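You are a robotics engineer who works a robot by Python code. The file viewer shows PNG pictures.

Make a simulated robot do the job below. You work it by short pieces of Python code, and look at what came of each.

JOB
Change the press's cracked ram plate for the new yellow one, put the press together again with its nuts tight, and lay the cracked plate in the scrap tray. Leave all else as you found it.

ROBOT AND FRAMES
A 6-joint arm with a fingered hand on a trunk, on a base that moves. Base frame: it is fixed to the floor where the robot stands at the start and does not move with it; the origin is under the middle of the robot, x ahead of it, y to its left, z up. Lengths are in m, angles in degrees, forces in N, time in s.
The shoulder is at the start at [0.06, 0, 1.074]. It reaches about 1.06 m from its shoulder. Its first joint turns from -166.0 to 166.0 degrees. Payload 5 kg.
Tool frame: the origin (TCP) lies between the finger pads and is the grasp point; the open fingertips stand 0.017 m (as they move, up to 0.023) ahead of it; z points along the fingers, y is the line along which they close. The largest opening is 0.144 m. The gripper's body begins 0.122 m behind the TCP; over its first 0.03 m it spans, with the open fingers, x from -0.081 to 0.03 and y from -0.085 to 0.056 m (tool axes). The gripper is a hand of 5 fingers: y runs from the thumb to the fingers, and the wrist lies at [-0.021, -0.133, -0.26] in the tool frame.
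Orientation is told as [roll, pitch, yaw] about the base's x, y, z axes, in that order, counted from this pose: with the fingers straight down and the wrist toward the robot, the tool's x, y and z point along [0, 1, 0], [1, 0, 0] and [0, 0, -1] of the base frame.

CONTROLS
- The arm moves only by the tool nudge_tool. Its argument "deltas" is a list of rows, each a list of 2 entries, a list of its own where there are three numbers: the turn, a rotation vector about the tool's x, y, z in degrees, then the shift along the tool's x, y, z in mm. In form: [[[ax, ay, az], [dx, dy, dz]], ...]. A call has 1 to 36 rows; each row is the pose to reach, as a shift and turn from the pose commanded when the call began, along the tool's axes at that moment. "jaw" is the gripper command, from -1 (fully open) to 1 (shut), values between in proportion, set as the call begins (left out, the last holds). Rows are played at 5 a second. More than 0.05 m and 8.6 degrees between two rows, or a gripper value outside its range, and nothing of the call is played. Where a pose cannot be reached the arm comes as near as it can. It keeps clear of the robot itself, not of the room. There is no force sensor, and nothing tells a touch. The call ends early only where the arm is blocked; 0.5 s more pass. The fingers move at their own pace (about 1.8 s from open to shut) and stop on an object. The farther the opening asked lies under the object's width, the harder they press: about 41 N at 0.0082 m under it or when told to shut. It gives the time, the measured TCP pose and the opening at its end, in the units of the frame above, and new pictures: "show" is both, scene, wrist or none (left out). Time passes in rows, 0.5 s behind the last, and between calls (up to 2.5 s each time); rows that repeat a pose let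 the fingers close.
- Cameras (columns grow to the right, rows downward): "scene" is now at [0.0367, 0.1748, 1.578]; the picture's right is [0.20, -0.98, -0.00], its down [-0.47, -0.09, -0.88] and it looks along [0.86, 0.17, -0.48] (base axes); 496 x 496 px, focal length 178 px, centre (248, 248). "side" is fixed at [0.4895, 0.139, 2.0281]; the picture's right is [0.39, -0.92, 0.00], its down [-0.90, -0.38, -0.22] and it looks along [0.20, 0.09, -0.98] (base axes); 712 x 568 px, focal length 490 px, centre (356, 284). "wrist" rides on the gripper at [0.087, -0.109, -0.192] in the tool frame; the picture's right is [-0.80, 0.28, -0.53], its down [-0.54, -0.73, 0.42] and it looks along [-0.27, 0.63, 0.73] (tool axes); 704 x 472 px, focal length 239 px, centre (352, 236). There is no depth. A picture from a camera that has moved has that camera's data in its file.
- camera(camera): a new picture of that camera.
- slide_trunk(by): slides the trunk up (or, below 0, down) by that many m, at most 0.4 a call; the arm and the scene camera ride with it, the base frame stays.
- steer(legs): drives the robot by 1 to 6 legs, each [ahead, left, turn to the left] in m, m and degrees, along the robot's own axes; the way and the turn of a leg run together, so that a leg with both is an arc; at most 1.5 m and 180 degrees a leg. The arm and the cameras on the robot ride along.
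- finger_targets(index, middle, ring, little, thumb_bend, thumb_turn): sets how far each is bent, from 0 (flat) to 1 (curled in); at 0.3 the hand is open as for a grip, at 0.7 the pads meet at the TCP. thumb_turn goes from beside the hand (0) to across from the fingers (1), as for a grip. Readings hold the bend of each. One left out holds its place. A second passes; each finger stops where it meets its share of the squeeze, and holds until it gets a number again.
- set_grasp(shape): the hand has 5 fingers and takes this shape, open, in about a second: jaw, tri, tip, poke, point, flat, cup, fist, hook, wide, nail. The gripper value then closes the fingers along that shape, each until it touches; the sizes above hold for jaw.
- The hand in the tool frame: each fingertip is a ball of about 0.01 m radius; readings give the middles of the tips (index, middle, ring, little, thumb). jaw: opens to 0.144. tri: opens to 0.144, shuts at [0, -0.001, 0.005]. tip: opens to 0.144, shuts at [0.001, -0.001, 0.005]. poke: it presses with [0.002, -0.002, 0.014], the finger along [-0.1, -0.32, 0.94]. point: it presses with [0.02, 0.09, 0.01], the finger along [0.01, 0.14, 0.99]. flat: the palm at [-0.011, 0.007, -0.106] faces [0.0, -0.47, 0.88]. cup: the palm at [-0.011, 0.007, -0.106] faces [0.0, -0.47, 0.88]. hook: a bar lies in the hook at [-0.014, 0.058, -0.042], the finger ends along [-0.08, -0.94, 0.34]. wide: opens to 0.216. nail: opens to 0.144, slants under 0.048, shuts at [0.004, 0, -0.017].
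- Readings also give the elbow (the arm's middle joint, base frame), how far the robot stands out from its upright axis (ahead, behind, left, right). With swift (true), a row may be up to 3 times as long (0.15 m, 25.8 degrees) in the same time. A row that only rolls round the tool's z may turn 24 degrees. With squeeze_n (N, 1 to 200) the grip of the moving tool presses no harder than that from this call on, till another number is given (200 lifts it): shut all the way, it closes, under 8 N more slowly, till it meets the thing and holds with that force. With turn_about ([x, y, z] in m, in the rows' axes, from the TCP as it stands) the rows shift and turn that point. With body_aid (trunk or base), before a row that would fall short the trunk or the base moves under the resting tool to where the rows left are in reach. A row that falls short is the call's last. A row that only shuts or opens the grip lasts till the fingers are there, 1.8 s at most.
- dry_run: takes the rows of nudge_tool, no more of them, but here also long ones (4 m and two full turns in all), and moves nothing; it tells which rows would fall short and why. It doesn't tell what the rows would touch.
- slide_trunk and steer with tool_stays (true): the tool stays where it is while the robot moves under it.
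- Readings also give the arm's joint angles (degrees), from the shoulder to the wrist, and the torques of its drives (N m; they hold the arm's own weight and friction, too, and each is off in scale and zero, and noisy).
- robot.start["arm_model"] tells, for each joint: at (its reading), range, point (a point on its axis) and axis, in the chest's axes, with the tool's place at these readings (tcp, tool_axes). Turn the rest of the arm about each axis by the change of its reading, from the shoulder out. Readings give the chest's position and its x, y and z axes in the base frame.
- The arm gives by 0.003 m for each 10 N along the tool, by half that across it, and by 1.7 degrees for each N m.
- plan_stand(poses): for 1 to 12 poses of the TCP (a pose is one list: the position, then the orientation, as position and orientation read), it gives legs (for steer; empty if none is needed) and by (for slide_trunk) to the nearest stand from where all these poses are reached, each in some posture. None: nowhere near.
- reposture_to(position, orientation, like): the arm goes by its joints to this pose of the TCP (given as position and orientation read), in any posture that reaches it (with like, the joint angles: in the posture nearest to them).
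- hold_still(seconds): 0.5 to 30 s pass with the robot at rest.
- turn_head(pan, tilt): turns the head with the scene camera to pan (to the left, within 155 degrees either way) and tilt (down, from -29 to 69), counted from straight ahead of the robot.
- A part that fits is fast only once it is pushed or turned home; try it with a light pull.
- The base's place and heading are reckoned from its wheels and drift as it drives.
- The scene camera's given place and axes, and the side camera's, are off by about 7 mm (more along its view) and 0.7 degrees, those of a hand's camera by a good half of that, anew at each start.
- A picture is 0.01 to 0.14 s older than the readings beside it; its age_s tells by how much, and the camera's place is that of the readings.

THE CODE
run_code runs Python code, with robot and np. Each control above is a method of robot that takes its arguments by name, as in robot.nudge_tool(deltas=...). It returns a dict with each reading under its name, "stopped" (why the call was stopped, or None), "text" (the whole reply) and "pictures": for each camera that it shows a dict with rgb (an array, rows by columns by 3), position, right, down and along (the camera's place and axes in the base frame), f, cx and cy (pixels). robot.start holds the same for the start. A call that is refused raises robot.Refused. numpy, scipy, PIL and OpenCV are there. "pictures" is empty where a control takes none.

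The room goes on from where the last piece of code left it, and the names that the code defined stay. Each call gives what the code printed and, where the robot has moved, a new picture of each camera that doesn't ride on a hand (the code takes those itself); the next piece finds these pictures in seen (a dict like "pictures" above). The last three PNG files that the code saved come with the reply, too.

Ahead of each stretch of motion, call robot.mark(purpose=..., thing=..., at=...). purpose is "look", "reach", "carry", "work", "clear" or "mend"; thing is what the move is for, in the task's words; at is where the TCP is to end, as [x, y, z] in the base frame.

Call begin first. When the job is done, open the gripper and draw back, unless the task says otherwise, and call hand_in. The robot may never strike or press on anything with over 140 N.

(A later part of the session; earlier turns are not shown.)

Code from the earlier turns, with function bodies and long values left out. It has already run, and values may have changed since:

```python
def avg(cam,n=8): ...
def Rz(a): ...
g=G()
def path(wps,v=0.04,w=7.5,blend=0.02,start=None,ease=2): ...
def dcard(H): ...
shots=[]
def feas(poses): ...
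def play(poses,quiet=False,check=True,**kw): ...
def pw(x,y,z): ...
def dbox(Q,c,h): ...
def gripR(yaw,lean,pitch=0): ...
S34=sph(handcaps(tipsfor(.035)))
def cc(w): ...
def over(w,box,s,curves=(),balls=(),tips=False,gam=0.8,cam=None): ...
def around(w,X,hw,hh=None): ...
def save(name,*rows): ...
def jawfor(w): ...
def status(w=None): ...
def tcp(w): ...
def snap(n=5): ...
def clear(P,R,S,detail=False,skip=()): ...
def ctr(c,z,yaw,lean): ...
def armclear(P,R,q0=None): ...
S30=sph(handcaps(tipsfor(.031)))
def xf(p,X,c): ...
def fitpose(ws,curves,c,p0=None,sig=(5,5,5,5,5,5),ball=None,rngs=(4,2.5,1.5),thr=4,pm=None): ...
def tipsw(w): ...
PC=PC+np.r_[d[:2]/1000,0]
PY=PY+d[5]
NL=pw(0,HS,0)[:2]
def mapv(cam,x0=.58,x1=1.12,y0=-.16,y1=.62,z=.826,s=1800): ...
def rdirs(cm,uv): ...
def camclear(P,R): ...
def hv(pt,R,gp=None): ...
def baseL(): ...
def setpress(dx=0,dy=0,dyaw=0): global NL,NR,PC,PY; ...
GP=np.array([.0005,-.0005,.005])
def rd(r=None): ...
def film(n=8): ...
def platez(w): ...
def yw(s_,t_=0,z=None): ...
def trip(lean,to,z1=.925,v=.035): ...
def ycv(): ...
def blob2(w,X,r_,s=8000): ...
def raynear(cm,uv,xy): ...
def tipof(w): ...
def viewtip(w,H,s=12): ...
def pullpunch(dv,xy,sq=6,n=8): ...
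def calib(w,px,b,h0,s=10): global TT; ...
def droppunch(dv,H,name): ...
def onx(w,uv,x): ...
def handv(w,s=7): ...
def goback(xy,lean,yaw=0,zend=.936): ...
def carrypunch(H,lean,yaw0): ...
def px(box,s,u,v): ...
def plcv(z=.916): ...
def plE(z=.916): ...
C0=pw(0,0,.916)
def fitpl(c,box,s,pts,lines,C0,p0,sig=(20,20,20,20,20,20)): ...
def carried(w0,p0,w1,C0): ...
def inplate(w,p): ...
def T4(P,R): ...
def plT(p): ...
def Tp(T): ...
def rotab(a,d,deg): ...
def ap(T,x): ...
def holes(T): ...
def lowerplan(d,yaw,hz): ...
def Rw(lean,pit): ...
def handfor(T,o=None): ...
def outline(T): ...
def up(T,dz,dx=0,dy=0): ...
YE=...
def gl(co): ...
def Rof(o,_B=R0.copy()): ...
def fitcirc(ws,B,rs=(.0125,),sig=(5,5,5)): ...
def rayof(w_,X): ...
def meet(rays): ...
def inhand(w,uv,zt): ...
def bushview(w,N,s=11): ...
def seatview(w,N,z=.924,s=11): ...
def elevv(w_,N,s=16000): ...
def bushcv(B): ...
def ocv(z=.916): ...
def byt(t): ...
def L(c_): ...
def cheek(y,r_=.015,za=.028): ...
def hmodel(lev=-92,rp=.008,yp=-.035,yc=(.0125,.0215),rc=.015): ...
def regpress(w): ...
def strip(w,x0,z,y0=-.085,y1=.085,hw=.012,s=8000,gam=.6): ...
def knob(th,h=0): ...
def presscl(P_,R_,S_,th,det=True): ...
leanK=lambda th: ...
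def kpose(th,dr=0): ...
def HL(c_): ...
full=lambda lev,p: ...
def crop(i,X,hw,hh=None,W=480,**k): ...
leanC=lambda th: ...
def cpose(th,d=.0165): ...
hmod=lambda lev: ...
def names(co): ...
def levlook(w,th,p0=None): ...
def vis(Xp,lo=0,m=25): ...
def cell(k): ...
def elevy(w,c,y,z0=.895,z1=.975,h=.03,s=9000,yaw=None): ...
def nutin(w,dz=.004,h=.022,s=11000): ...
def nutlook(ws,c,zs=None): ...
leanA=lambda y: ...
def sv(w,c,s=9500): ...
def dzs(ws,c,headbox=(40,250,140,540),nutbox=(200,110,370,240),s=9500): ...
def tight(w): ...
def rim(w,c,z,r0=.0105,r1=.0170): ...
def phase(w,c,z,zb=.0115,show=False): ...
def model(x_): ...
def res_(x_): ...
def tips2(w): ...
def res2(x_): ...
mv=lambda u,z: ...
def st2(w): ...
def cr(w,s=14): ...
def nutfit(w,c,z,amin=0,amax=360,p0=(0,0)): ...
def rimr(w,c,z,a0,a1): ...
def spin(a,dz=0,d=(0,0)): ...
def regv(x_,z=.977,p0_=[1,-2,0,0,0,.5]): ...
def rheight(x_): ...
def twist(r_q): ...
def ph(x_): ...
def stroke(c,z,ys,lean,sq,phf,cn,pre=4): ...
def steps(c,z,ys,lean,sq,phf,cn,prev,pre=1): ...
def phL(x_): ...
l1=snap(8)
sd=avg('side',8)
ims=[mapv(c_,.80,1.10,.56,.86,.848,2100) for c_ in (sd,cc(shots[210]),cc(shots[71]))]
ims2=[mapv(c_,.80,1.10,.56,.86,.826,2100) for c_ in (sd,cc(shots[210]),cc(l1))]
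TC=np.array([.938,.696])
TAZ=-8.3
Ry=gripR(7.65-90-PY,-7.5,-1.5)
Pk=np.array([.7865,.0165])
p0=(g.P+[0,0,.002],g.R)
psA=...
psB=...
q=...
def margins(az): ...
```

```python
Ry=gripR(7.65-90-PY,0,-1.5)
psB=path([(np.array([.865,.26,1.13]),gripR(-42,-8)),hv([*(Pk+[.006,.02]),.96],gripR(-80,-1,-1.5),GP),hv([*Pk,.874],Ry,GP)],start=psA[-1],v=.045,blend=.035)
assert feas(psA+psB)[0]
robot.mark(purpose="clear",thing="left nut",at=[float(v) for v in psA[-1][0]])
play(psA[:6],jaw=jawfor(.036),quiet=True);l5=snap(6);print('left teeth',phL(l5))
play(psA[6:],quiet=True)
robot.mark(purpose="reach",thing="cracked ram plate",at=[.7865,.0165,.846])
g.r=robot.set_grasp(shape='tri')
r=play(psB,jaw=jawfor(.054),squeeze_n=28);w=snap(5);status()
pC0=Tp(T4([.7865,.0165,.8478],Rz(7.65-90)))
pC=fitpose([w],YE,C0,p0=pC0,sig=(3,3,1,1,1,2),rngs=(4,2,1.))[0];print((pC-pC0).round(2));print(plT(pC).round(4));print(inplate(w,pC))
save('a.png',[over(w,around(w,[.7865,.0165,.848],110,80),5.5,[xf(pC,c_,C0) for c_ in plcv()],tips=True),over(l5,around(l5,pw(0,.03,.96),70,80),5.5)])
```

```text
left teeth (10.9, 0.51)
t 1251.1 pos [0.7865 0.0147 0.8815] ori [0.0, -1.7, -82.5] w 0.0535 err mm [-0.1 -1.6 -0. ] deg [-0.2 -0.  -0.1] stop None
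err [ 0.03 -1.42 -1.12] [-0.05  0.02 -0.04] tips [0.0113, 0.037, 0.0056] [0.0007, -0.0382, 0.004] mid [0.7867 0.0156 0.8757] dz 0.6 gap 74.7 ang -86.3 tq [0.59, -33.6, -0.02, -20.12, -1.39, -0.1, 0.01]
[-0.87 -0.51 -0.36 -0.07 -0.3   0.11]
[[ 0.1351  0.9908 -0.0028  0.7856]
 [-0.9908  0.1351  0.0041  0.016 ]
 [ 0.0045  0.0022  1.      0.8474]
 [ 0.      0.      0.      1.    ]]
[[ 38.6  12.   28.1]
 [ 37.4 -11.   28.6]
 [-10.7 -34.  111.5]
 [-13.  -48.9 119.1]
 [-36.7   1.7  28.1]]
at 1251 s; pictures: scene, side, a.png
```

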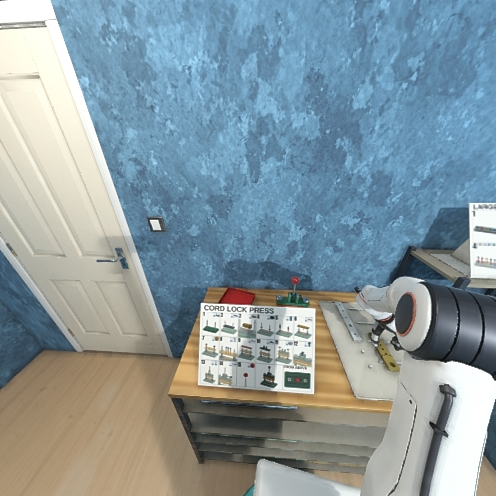

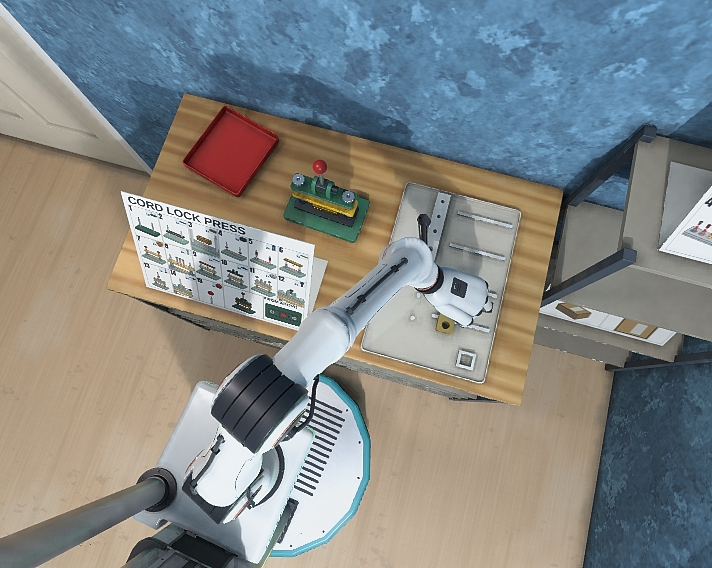

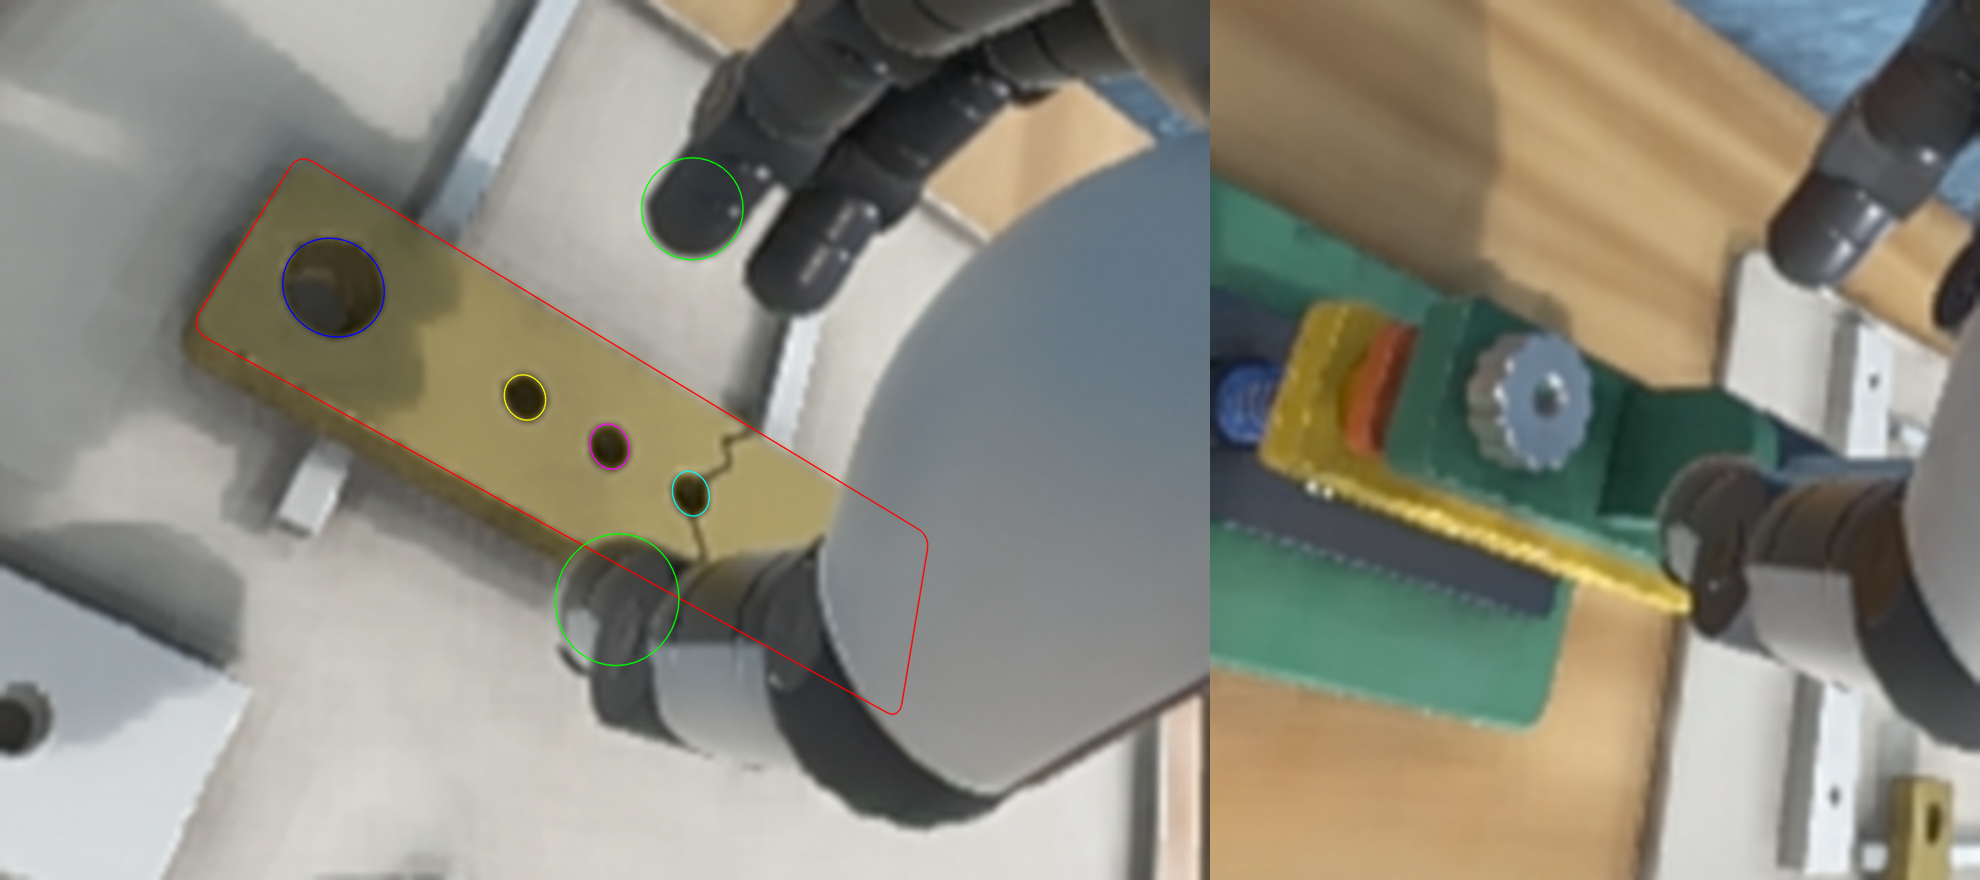

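```python
w=snap()
print(inplate(w,pC)[[0,1,4]], tipsw(w))
Ry=g.R.copy()
tgt=g.P+np.array([0,0,-.0345])
robot.mark(purpose="reach",thing="cracked plate",at=tgt.tolist())
play(path([(tgt,Ry)],v=.012))
w=snap();status(w);print(inplate(w,pC))
Yc=[xf(pC,c_,C0) for c_ in YE]
save('a.png',over(w,(0,0,704,472),2,Yc,tips=True))
```

```text
[[ 38.5  12.   28.2]
 [ 37.3 -11.1  28.6]
 [-36.7   1.6  28.1]] [[ 0.7911 -0.0214  0.876 ]
 [ 0.7822  0.0527  0.8754]]
t 1252.5 pos [0.7859 0.0166 0.8464] ori [0.0, -1.7, -82.5] w 0.0535 err mm [-0.7  0.3 -0.6] deg [-0.2 -0.  -0.1] stop None
err [-1.48  0.29 -2.12] [-0.12  0.03 -0.12] tips [0.0113, 0.037, 0.0056] [0.0007, -0.0382, 0.004] mid [0.7852 0.0173 0.8402] dz 0.7 gap 74.7 ang -86.4 tq [0.04, -33.79, -0.34, -18.64, -1.4, 0.03, -0.07]
[[ 36.5  10.7  -7.3]
 [ 35.3 -12.4  -6.9]
 [-12.9 -35.3  76. ]
 [-15.2 -50.2  83.6]
 [-38.7   0.4  -7.5]]
at 1253 s; pictures: scene, side, a.png
```

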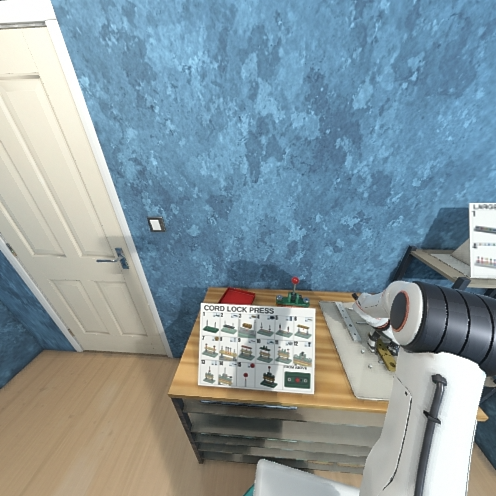

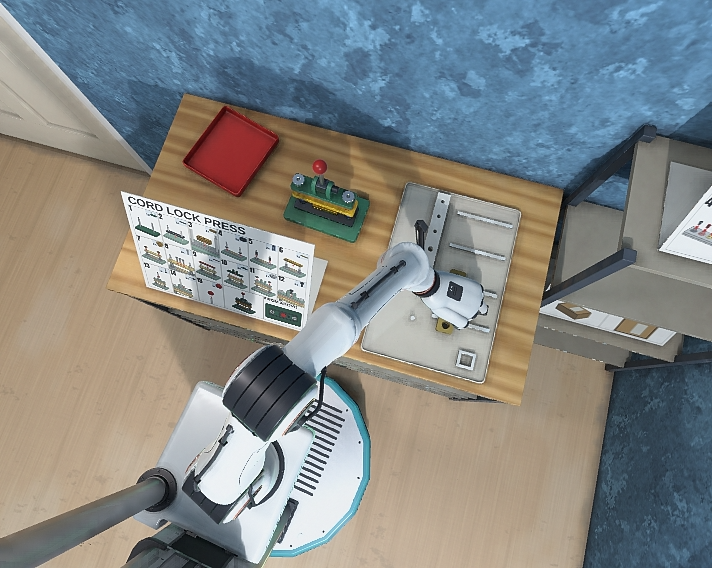

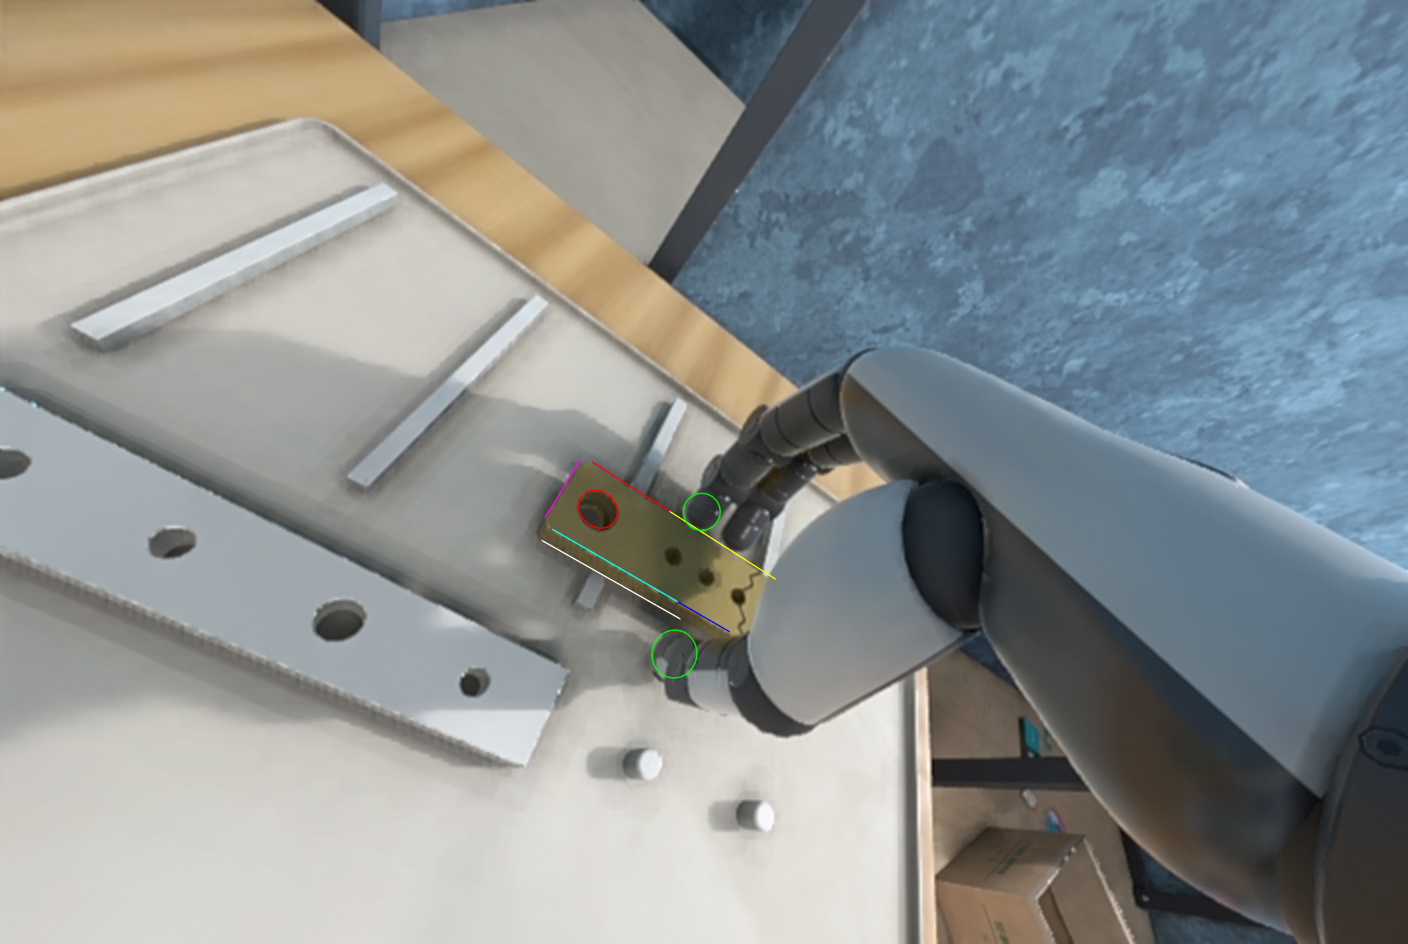

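```python
play([(g.P,g.R)]*7,jaw=jawfor(.026),squeeze_n=28)
w=snap();status(w)
pC2,sd,res=fitpose([w],YE,C0,p0=pC,sig=(3,3,1,2,2,3));print(pC2.round(2),sd.round(2),res,pC)
print(inplate(w,pC2))
Yc=[xf(pC2,c_,C0) for c_ in YE]
save('a.png',over(w,around(w,tipsw(w).mean(0),130,100),5,Yc,tips=True))
```

```text
t 1254.7 pos [0.7861 0.0161 0.8463] ori [-0.1, -1.7, -82.4] w 0.0366 err mm [-0.5 -0.2 -0.7] deg [-0.2  0.1 -0.1] stop None
err [-1.33 -0.59 -2.06] [-0.13 -0.02 -0.11] tips [0.0118, 0.0282, 0.0068] [0.0, -0.0274, 0.0032] mid [0.7849 0.0151 0.8405] dz -1.0 gap 55.7 ang -86.4 tq [0.42, -34.71, -0.37, -19.96, -1.46, -0.08, -0.03]
[-100.9  -381.84  -69.05    1.56    0.31  -83.79] [0.27 0.51 0.85 1.18 0.84 0.72] 0.3596888790195228 [-100.7491 -381.2437  -68.5551   -0.0733   -0.3037  -85.4332]
[[ 28.6  10.5  -7.6]
 [ 27.7 -14.4  -5.1]
 [-12.2 -33.2  91.3]
 [-14.8 -50.7  98. ]
 [-27.5   0.6  -6.5]]
at 1255 s; pictures: scene, side, a.png
```

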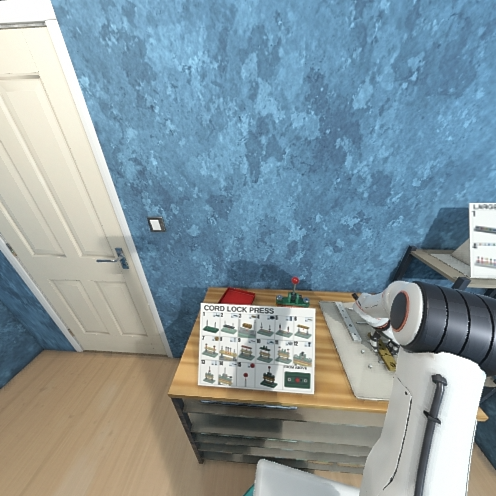

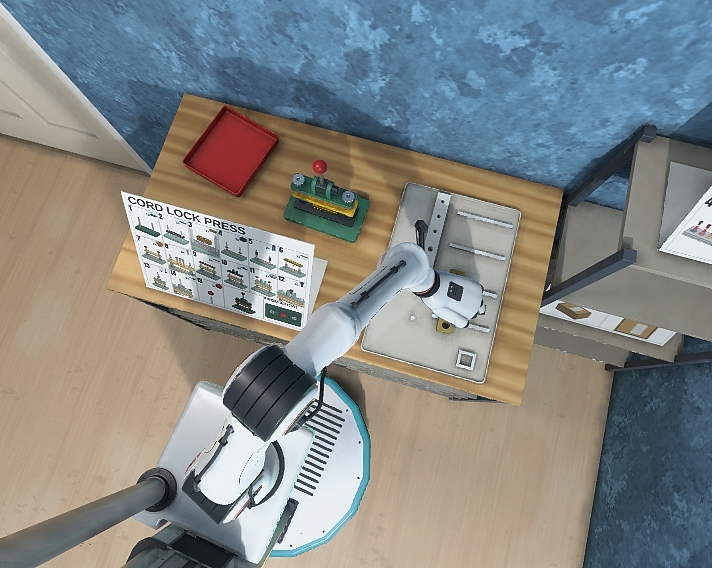

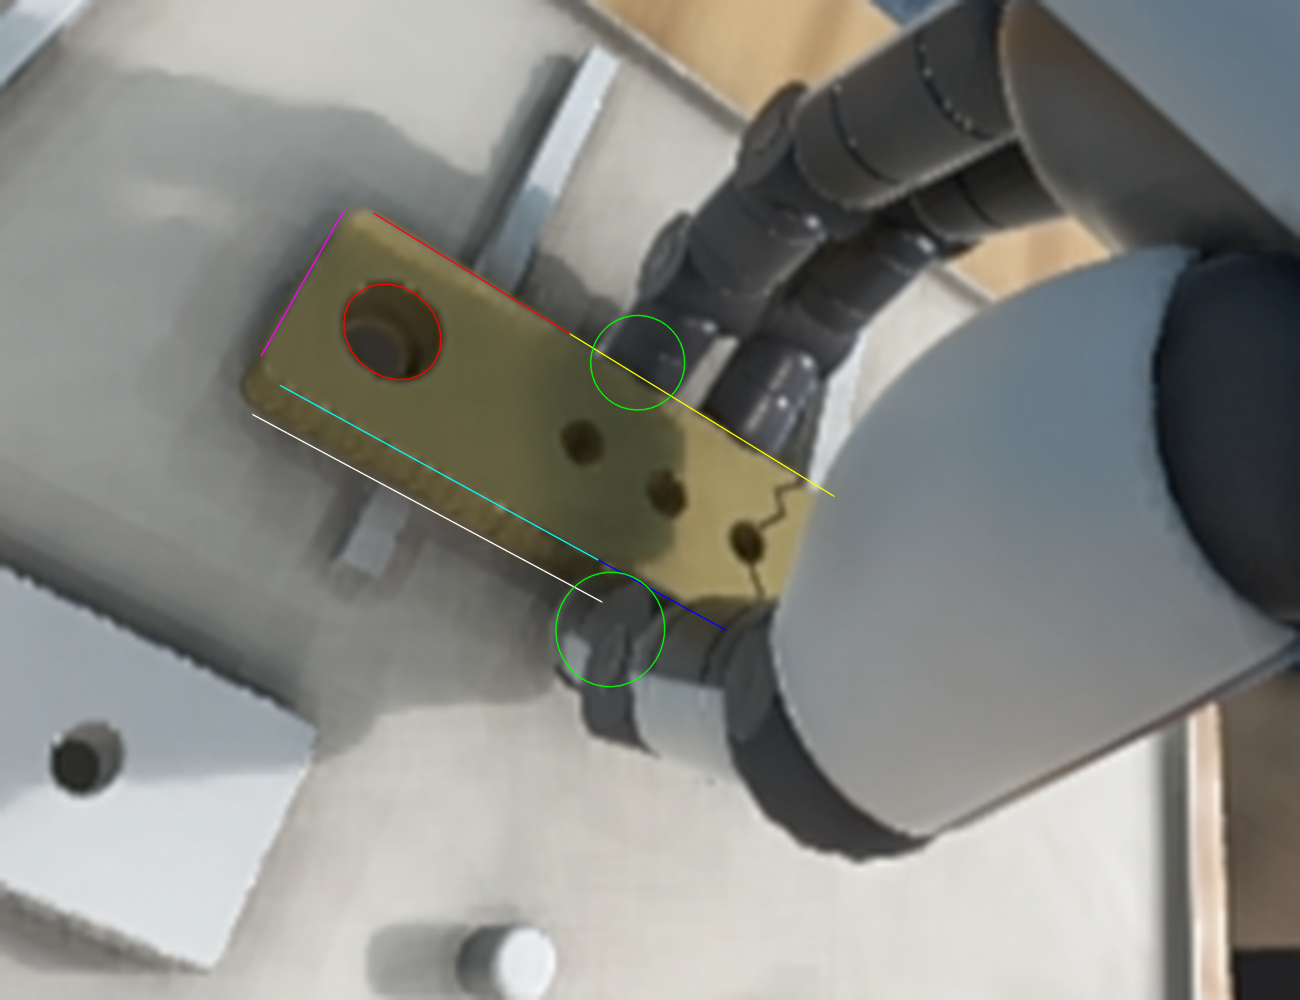

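```python
wG=shots[-1]
Tpl=plT(pC2);REL=np.linalg.inv(T4(*tcp(wG)))@Tpl
print(REL.round(4))
# plate sample points in tool frame
pp=np.array([[x,y,z] for x in(-.02,0,.02) for y in np.linspace(-.08,.08,17) for z in(0,-.014)])
ppT=pp@REL[:3,:3].T+REL[:3,3]
def plateclear(P,R):
    H=P+ppT@R.T;Q=(H-PC)@Rz(PY)
    D={'ball':np.linalg.norm(Q-[-.001,0,1.0777],axis=1)-.0155,'press':dbox(Q,[0,0,.91],[.055,.095,.09]),'card':dcard(H)-.008,'wall':1.115-(H[:,:2]@np.array([.9915,.1297])-.06)}
    k=min(D,key=lambda k:D[k].min());return round(float(D[k].min()),3),k
Rt=gripR(136-90-PY,0,-1.5)
Pt,_=hv([.938,.696,.840],Rt,GP);print(Pt)
P0=g.P.copy();Rg=g.R.copy()
Rm=gripR(-25-PY,0,-1.5)
wps=[(P0+[0,0,.07],Rg),(np.array([.84,.20,1.15]),gripR(-50-PY,0,-1.5)),(np.array([.89,.40,1.17]),gripR(-10-PY,0,-1.5)),(np.array([.93,.62,1.14]),gripR(35-PY,0,-1.5)),(Pt+[0,0,.17],Rt),(Pt+[0,0,.06],Rt)]
rows=path(wps,v=.035,w=6.5,blend=.05)
print(len(rows),feas(rows))
q=None
for P_,R_ in rows:
    a,q,e=armclear(P_,R_,q)
    print(P_.round(3),plateclear(P_,R_),clear(P_,R_,S34,True,('table',)),a,e,camclear(P_,R_),np.round(q,0))
print(g.gone,g.r['joint angles'] if 'joint angles' in g.r else g.r.keys())
```

```text
[[ 0.0327  0.9993 -0.0156  0.0002]
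 [ 0.9983 -0.0319  0.0483  0.0004]
 [ 0.0477 -0.0172 -0.9987 -0.002 ]
 [ 0.      0.      0.      1.    ]]
[0.9391 0.6961 0.8475]
33 (True, 'every row is in reach\nfingertips at the last pose, as now bent (base frame): [[0.949, 0.725, 0.901], [0.967, 0.707, 0.902], [0.958, 0.666, 0.999], [0.969, 0.652, 1.006], [0.919, 0.677, 0.902]]')
[0.787 0.016 0.859] (0.251, 'press') (0.1273, 'card', 20) 0.127 0.0 0.239 [ 16.  27.   0. 107. -69.  50.  94.]
[0.787 0.017 0.882] (0.25, 'press') (0.1316, 'card', 20) 0.133 0.0 0.235 [ 16.  25.   0. 107. -67.  52.  90.]
[0.789 0.024 0.915] (0.242, 'press') (0.1372, 'card', 20) 0.14 0.0 0.228 [ 16.  21.   0. 106. -65.  55.  85.]
[0.793 0.039 0.944] (0.224, 'press') (0.1412, 'card', 20) 0.144 0.0 0.217 [ 15.  18.   0. 106. -63.  56.  80.]
[0.799 0.059 0.971] (0.199, 'press') (0.144, 'card', 20) 0.148 0.0 0.206 [ 13.  15.   0. 106. -62.  57.  75.]
[0.805 0.08  0.998] (0.173, 'press') (0.1471, 'card', 20) 0.156 0.0 0.2 [ 11.  13.   0. 105. -60.  59.  70.]
[0.811 0.102 1.025] (0.149, 'press') (0.1536, 'card', 20) 0.17 0.0 0.201 [  9.  10.   0. 104. -59.  60.  65.]
[0.818 0.123 1.052] (0.13, 'press') (0.1474, 'card', 16) 0.187 0.0 0.209 [  7.   9.   0. 102. -57.  62.  60.]
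[0.824 0.144 1.079] (0.12, 'press') (0.1391, 'card', 16) 0.206 0.0 0.222 [  5.   7.   0. 100. -56.  64.  55.]
[0.83  0.166 1.106] (0.121, 'press') (0.1361, 'card', 17) 0.228 0.0 0.24 [  3.   6.   0.  98. -54.  66.  49.]
[0.836 0.188 1.131] (0.129, 'press') (0.1312, 'card', 17) 0.249 0.0 0.258 [  2.   5.   0.  95. -53.  68.  45.]
[0.843 0.215 1.147] (0.111, 'ball') (0.1257, 'card', 18) 0.263 0.0 0.272 [ -0.   5.   0.  93. -51.  68.  40.]
[0.851 0.245 1.154] (0.087, 'ball') (0.1171, 'card', 18) 0.269 0.0 0.277 [ -3.   5.   0.  92. -49.  67.  36.]
[0.859 0.277 1.158] (0.066, 'ball') (0.1101, 'ball', 18) 0.272 0.0 0.279 [ -5.   5.   0.  92. -46.  65.  32.]
[0.867 0.31  1.161] (0.058, 'ball') (0.0901, 'ball', 18) 0.276 0.0 0.281 [ -7.   6.   0.  90. -43.  63.  27.]
[0.875 0.342 1.164] (0.061, 'ball') (0.0749, 'ball', 18) 0.279 0.0 0.283 [ -9.   6.   0.  89. -40.  61.  23.]
[0.883 0.374 1.167] (0.062, 'ball') (0.0663, 'ball', 18) 0.282 0.0 0.284 [-11.   8.   0.  87. -36.  60.  17.]
[0.891 0.406 1.167] (0.062, 'ball') (0.0644, 'ball', 18) 0.283 0.0 0.284 [-12.   9.   0.  85. -32.  59.  11.]
[0.897 0.438 1.165] (0.06, 'ball') (0.0691, 'ball', 18) 0.282 0.0 0.281 [-14.  11.   0.  83. -28.  57.   6.]
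[0.903 0.47  1.16 ] (0.055, 'ball') (0.0799, 'ball', 18) 0.278 0.0 0.276 [-15.  13.   0.  81. -24.  56.  -1.]
[0.909 0.502 1.156] (0.057, 'ball') (0.0965, 'ball', 18) 0.275 0.0 0.272 [-17.  16.   0.  79. -19.  55.  -7.]
[0.914 0.534 1.152] (0.074, 'ball') (0.1171, 'ball', 18) 0.271 0.0 0.268 [-18.  19.   0.  75. -15.  56. -14.]
[0.92  0.565 1.147] (0.101, 'ball') (0.128, 'wall', 0) 0.267 0.0 0.265 [-19.  22.   0.  71. -11.  57. -22.]
[0.926 0.596 1.141] (0.129, 'wall') (0.117, 'wall', 15) 0.26 0.0 0.26 [-20.  26.   0.  67.  -7.  58. -29.]
[0.93  0.622 1.126] (0.116, 'wall') (0.1053, 'wall', 15) 0.247 0.0 0.248 [-21.  29.   0.  64.  -4.  58. -34.]
[0.933 0.643 1.102] (0.106, 'wall') (0.0968, 'wall', 15) 0.228 0.0 0.229 [-22.  32.   0.  63.  -2.  57. -37.]
[0.935 0.662 1.073] (0.099, 'wall') (0.0903, 'wall', 15) 0.205 0.0 0.205 [-23.  34.   0.  63.   1.  54. -39.]
[0.937 0.679 1.043] (0.093, 'wall') (0.0843, 'wall', 15) 0.182 0.0 0.183 [-24.  37.   0.  63.   4.  52. -42.]
[0.938 0.691 1.011] (0.088, 'wall') (0.0804, 'wall', 15) 0.159 0.0 0.161 [-25.  39.   0.  64.   7.  49. -44.]
[0.939 0.696 0.978] (0.087, 'wall') (0.0787, 'wall', 15) 0.134 0.0 0.14 [-25.  41.   0.  66.   9.  45. -45.]
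[0.939 0.696 0.943] (0.086, 'wall') (0.0786, 'wall', 15) 0.109 0.0 0.124 [-25.  43.   0.  68.  13.  41. -47.]
[0.939 0.696 0.919] (0.086, 'wall') (0.0786, 'wall', 15) 0.093 0.0 0.117 [-25.  44.   0.  69.  15.  38. -48.]
[0.939 0.696 0.908] (0.086, 'wall') (0.0786, 'wall', 15) 0.085 0.0 0.116 [-25.  45.   0.  70.  16.  37. -48.]
set() [16.5, 28.1, 0.0, 107.2, -70.4, 49.5, 95.8]
at 1255 s; pictures: scene, side
```

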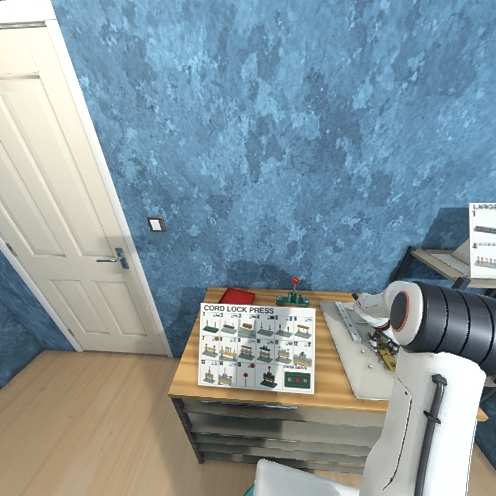

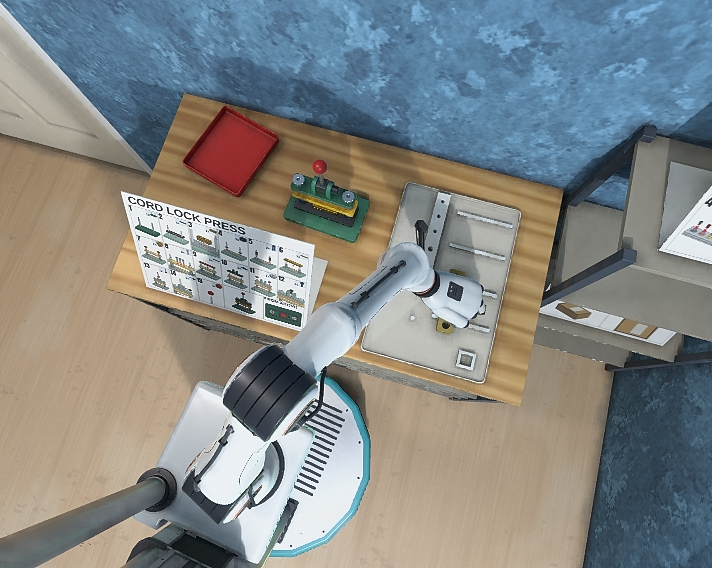

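```python
robot.mark(purpose="carry",thing="cracked plate",at=Pt.tolist())
play([(P0+[0,0,d/1000],Rg) for d in(2,6,13,23,35,46,52)])
w=snap();status(w)
Tn=T4(*tcp(w))@REL
pn=Tp(Tn);print(pn.round(1))
pn2,sd,res=fitpose([w],YE,C0,p0=pn,sig=(3,3,3,4,4,4));print(pn2.round(2),sd.round(2),res)
print(inplate(w,pn2)[[0,1,4]])
save('a.png',over(w,around(w,tipsw(w).mean(0),130,100),5,[xf(pn,c_,C0) for c_ in YE],tips=True))
```

```text
t 1256.6 pos [0.7879 0.0144 0.8967] ori [-0.1, -1.7, -82.4] w 0.0365 err mm [ 1.3 -1.9 -2.3] deg [-0.2  0.1 -0.1] stop None
err [-0.31 -0.46 -1.85] [-0.09  0.01 -0.01] tips [0.0118, 0.0282, 0.0068] [0.0, -0.0274, 0.0032] mid [0.786  0.0152 0.8927] dz -1.0 gap 55.7 ang -86.3 tq [1.1, -34.0, -0.46, -22.18, -1.61, -0.38, 0.08]
[ -99.9 -381.7  -16.8    1.6    0.4  -83.7]
[ -99.89 -382.12  -17.96   -0.18    3.45  -85.34] [0.18 0.81 1.42 1.17 1.05 0.72] 0.25595043812182955
[[ 27.9  11.8  -5.3]
 [ 27.7 -13.3  -4.2]
 [-27.8   0.1  -6. ]]
at 1257 s; pictures: scene, side, a.png
```

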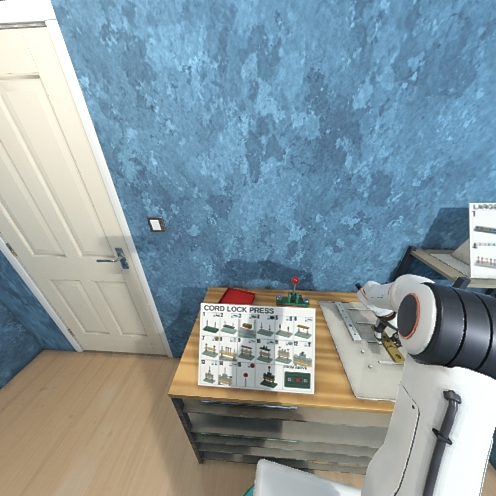

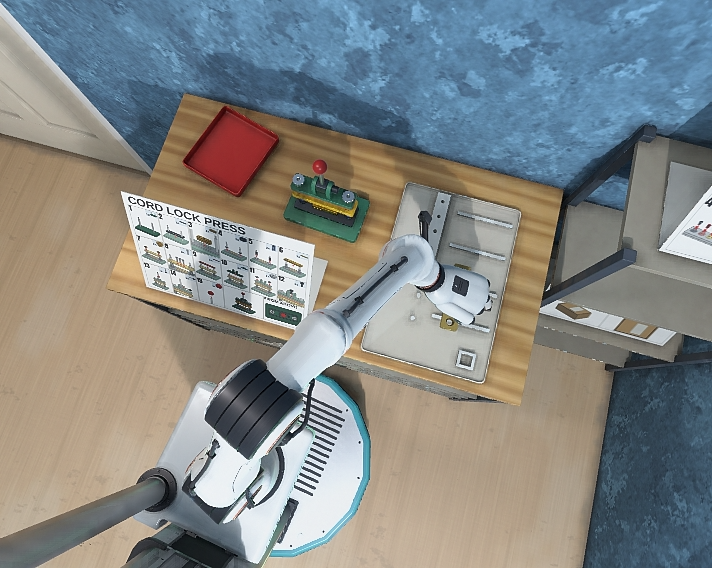

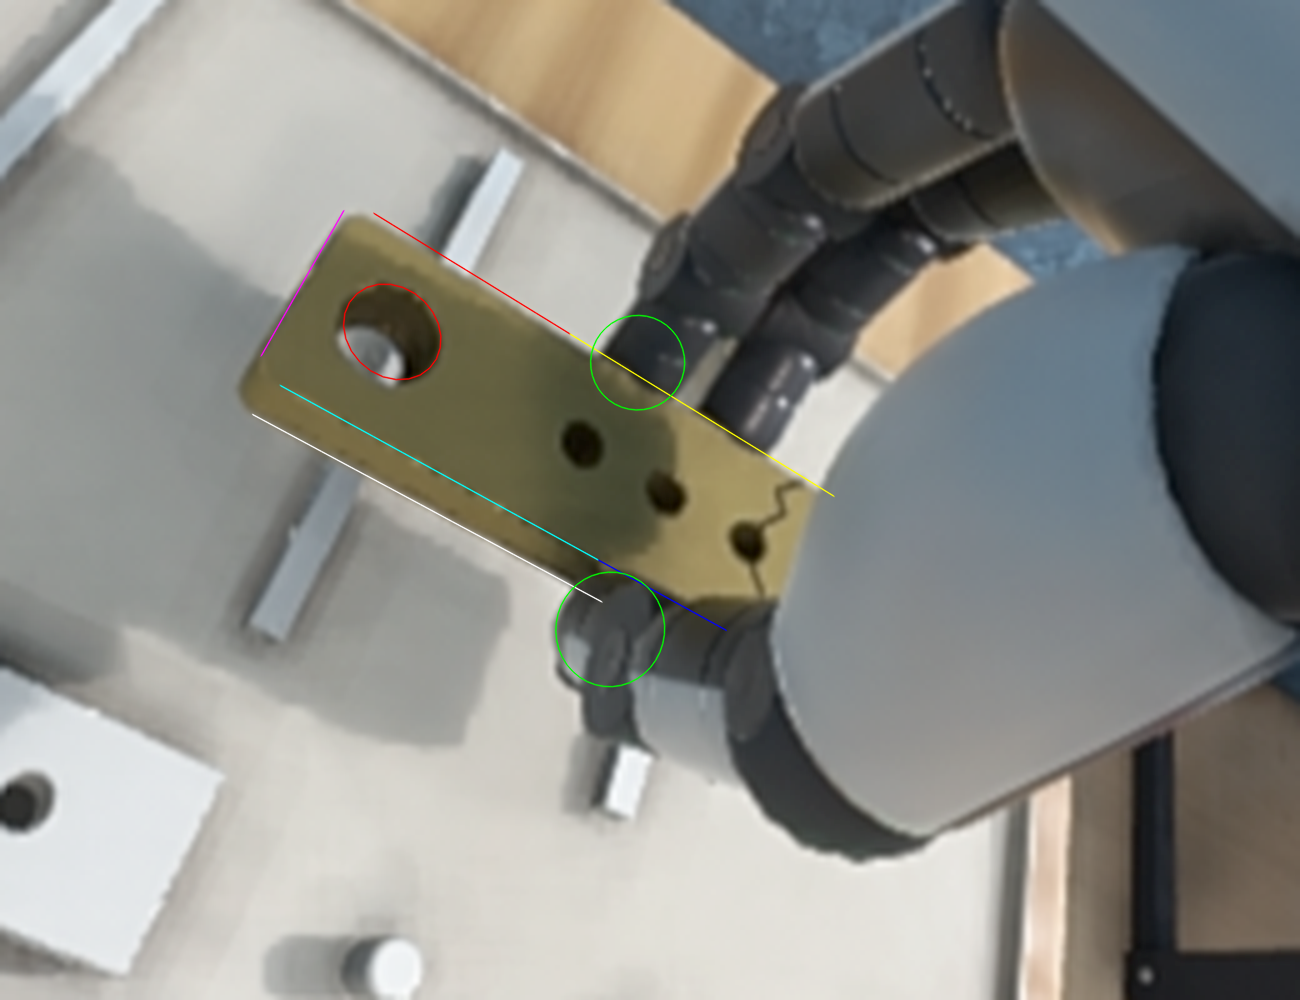

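```python
wL=shots[-1]
rows=path([(P0+[0,0,.09],Rg)]+wps[1:],v=.034,w=6.5,blend=.05,ease=3)
print(len(rows),min(plateclear(*r_) for r_ in rows),min(clear(*r_,S34,True,('table',)) for r_ in rows))
assert len(rows)<=36
play(rows)
w=snap();status(w)
Tn=T4(*tcp(w))@REL
pn=Tp(Tn);print(pn.round(1))
pn2,sd,res=fitpose([w],YE,C0,p0=pn,sig=(3,3,3,4,4,4));print(pn2.round(2),sd.round(2),res)
print(inplate(w,pn2)[[0,1,4]],plT(pn2).round(4))
save('a.png',over(w,(0,0,704,472),2.2,[xf(pn,c_,C0) for c_ in YE],tips=True))
```

```text
34 (0.055, 'ball') (0.0646, 'ball', 18)
t 1264.2 pos [0.9392 0.6947 0.9064] ori [0.0, -1.5, 45.9] w 0.0365 err mm [ 0.1 -1.4 -1.1] deg [ 0.  -0.  -0.1] stop None
err [ 0.82  0.44 -1.85] [ 0.01  0.07 -0.13] tips [0.011, 0.0274, 0.0055] [0.0, -0.0274, 0.0032] mid [0.9404 0.6967 0.9015] dz -0.6 gap 55.5 ang 42.1 tq [0.75, -48.02, 0.18, -26.05, 1.11, -1.53, 0.01]
[ 53.6 299.7  -8.3   0.4   1.6  44.5]
[ 53.38 299.41  -9.11   1.72   1.25  44.58] [0.59 0.58 1.35 1.19 0.92 0.76] 0.2218596406619834
[[ 28.    9.7  -6.2]
 [ 28.5 -13.4  -4.7]
 [-27.2   0.5  -5.3]] [[ 0.6719 -0.74    0.0309  0.9398]
 [ 0.7406  0.6716 -0.019   0.6966]
 [-0.0066  0.0356  0.9993  0.9069]
 [ 0.      0.      0.      1.    ]]
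at 1264 s; pictures: scene, side, a.png
```

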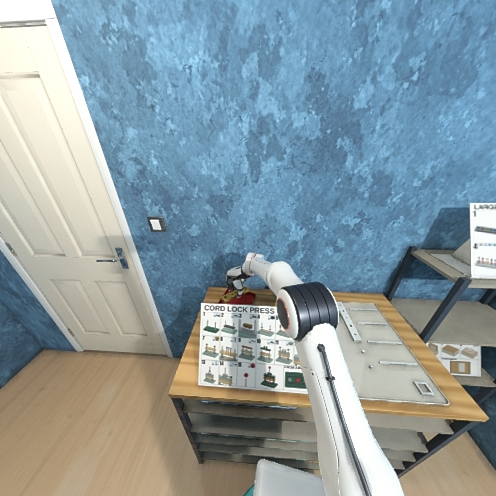

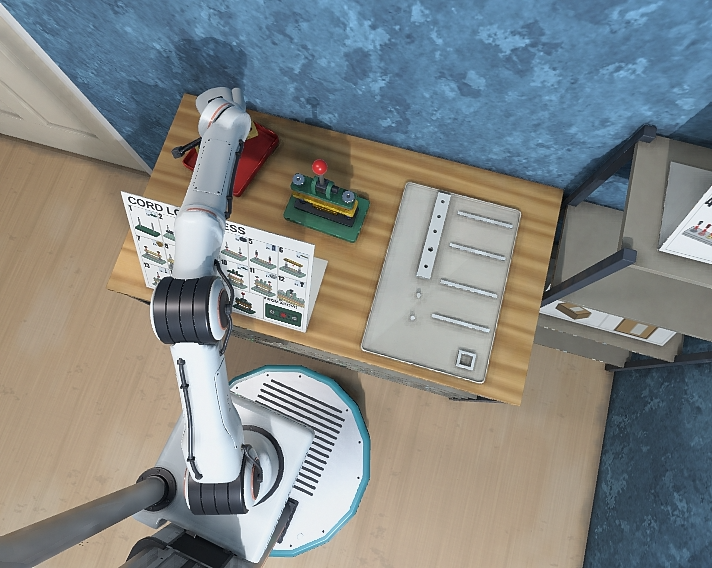

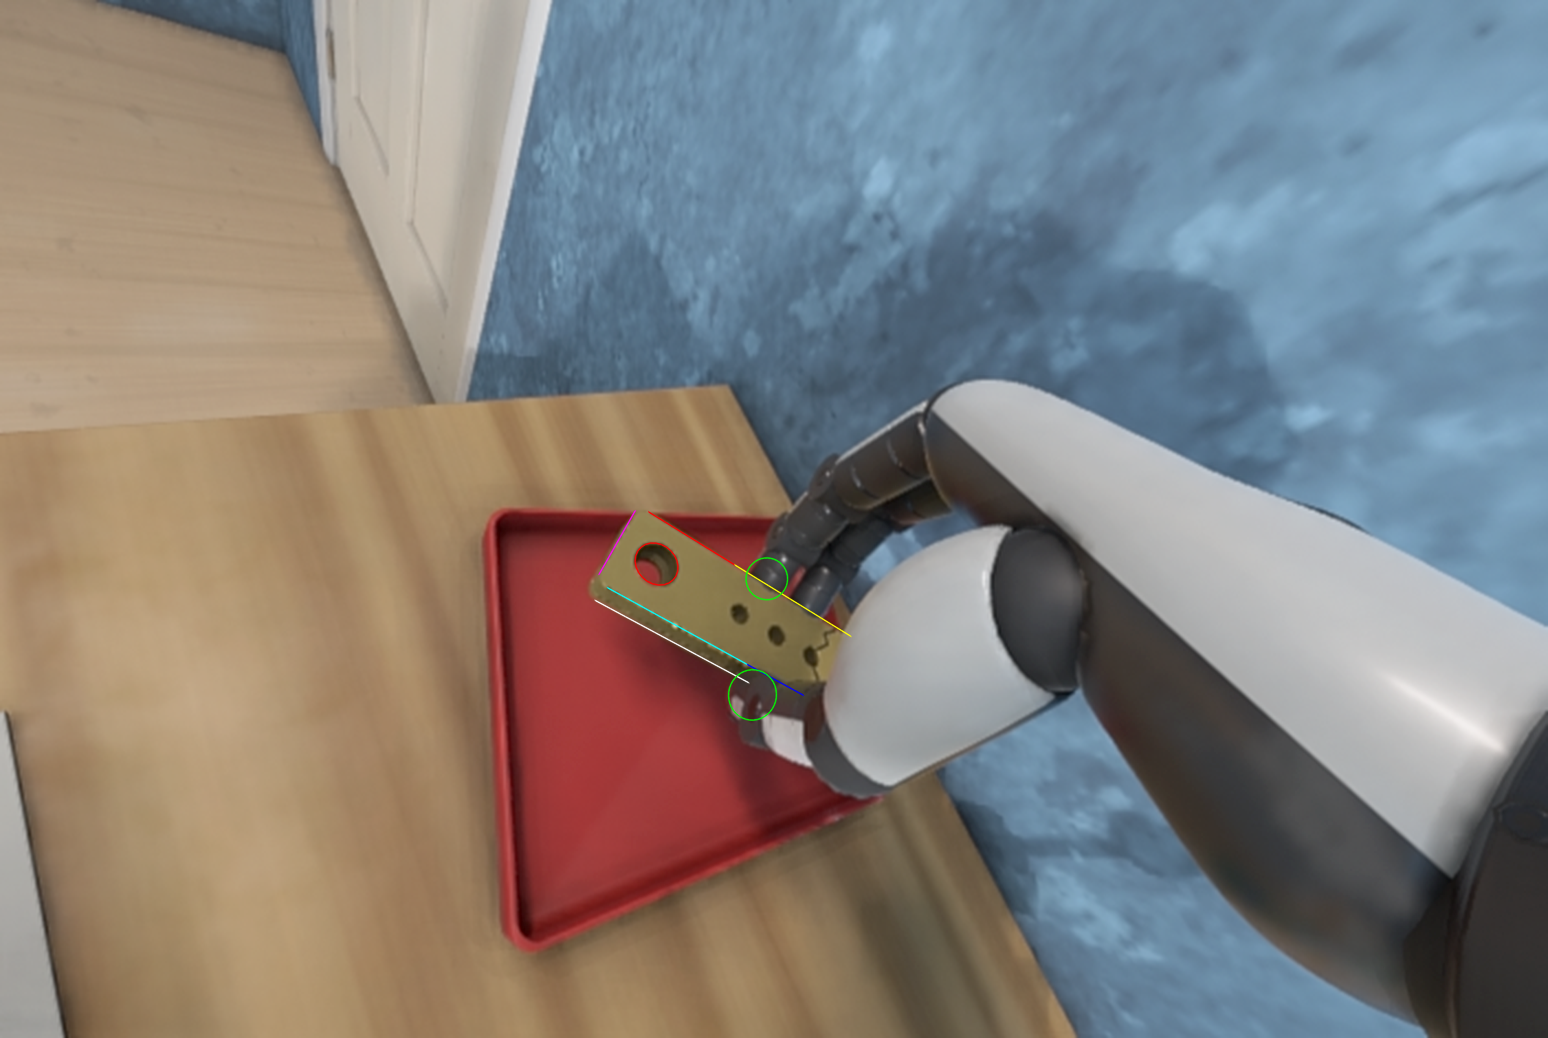

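```python
w=shots[-1]
def rectc(c,az,a,b,z):
    u=np.array([np.cos(np.radians(az)),np.sin(np.radians(az)),0]);v=np.array([-u[1],u[0],0])
    c=np.array([c[0],c[1],z]);return np.array([c+u*a*i+v*b*j for i,j in[(1,1),(1,-1),(-1,-1),(-1,1),(1,1)]])
TH=plT(pn2);azp=np.degrees(np.arctan2(TH[1,1],TH[0,1]));print(azp,TC,TAZ)
cv=[rectc(TH[:2,3],azp,.08,.02,.827),rectc(TC,TAZ,.095,.084,.848),rectc(TC,TAZ,.095,.084,.827)]
save('a.png',over(w,(200,200,440,450),5,cv))
sd_=avg('side',4)
save('b.png',over(sd_,(160,80,300,210),7,cv))
```

```text
137.77449207329013 [0.938 0.696] -8.3
at 1264 s; pictures: a.png, b.png
```

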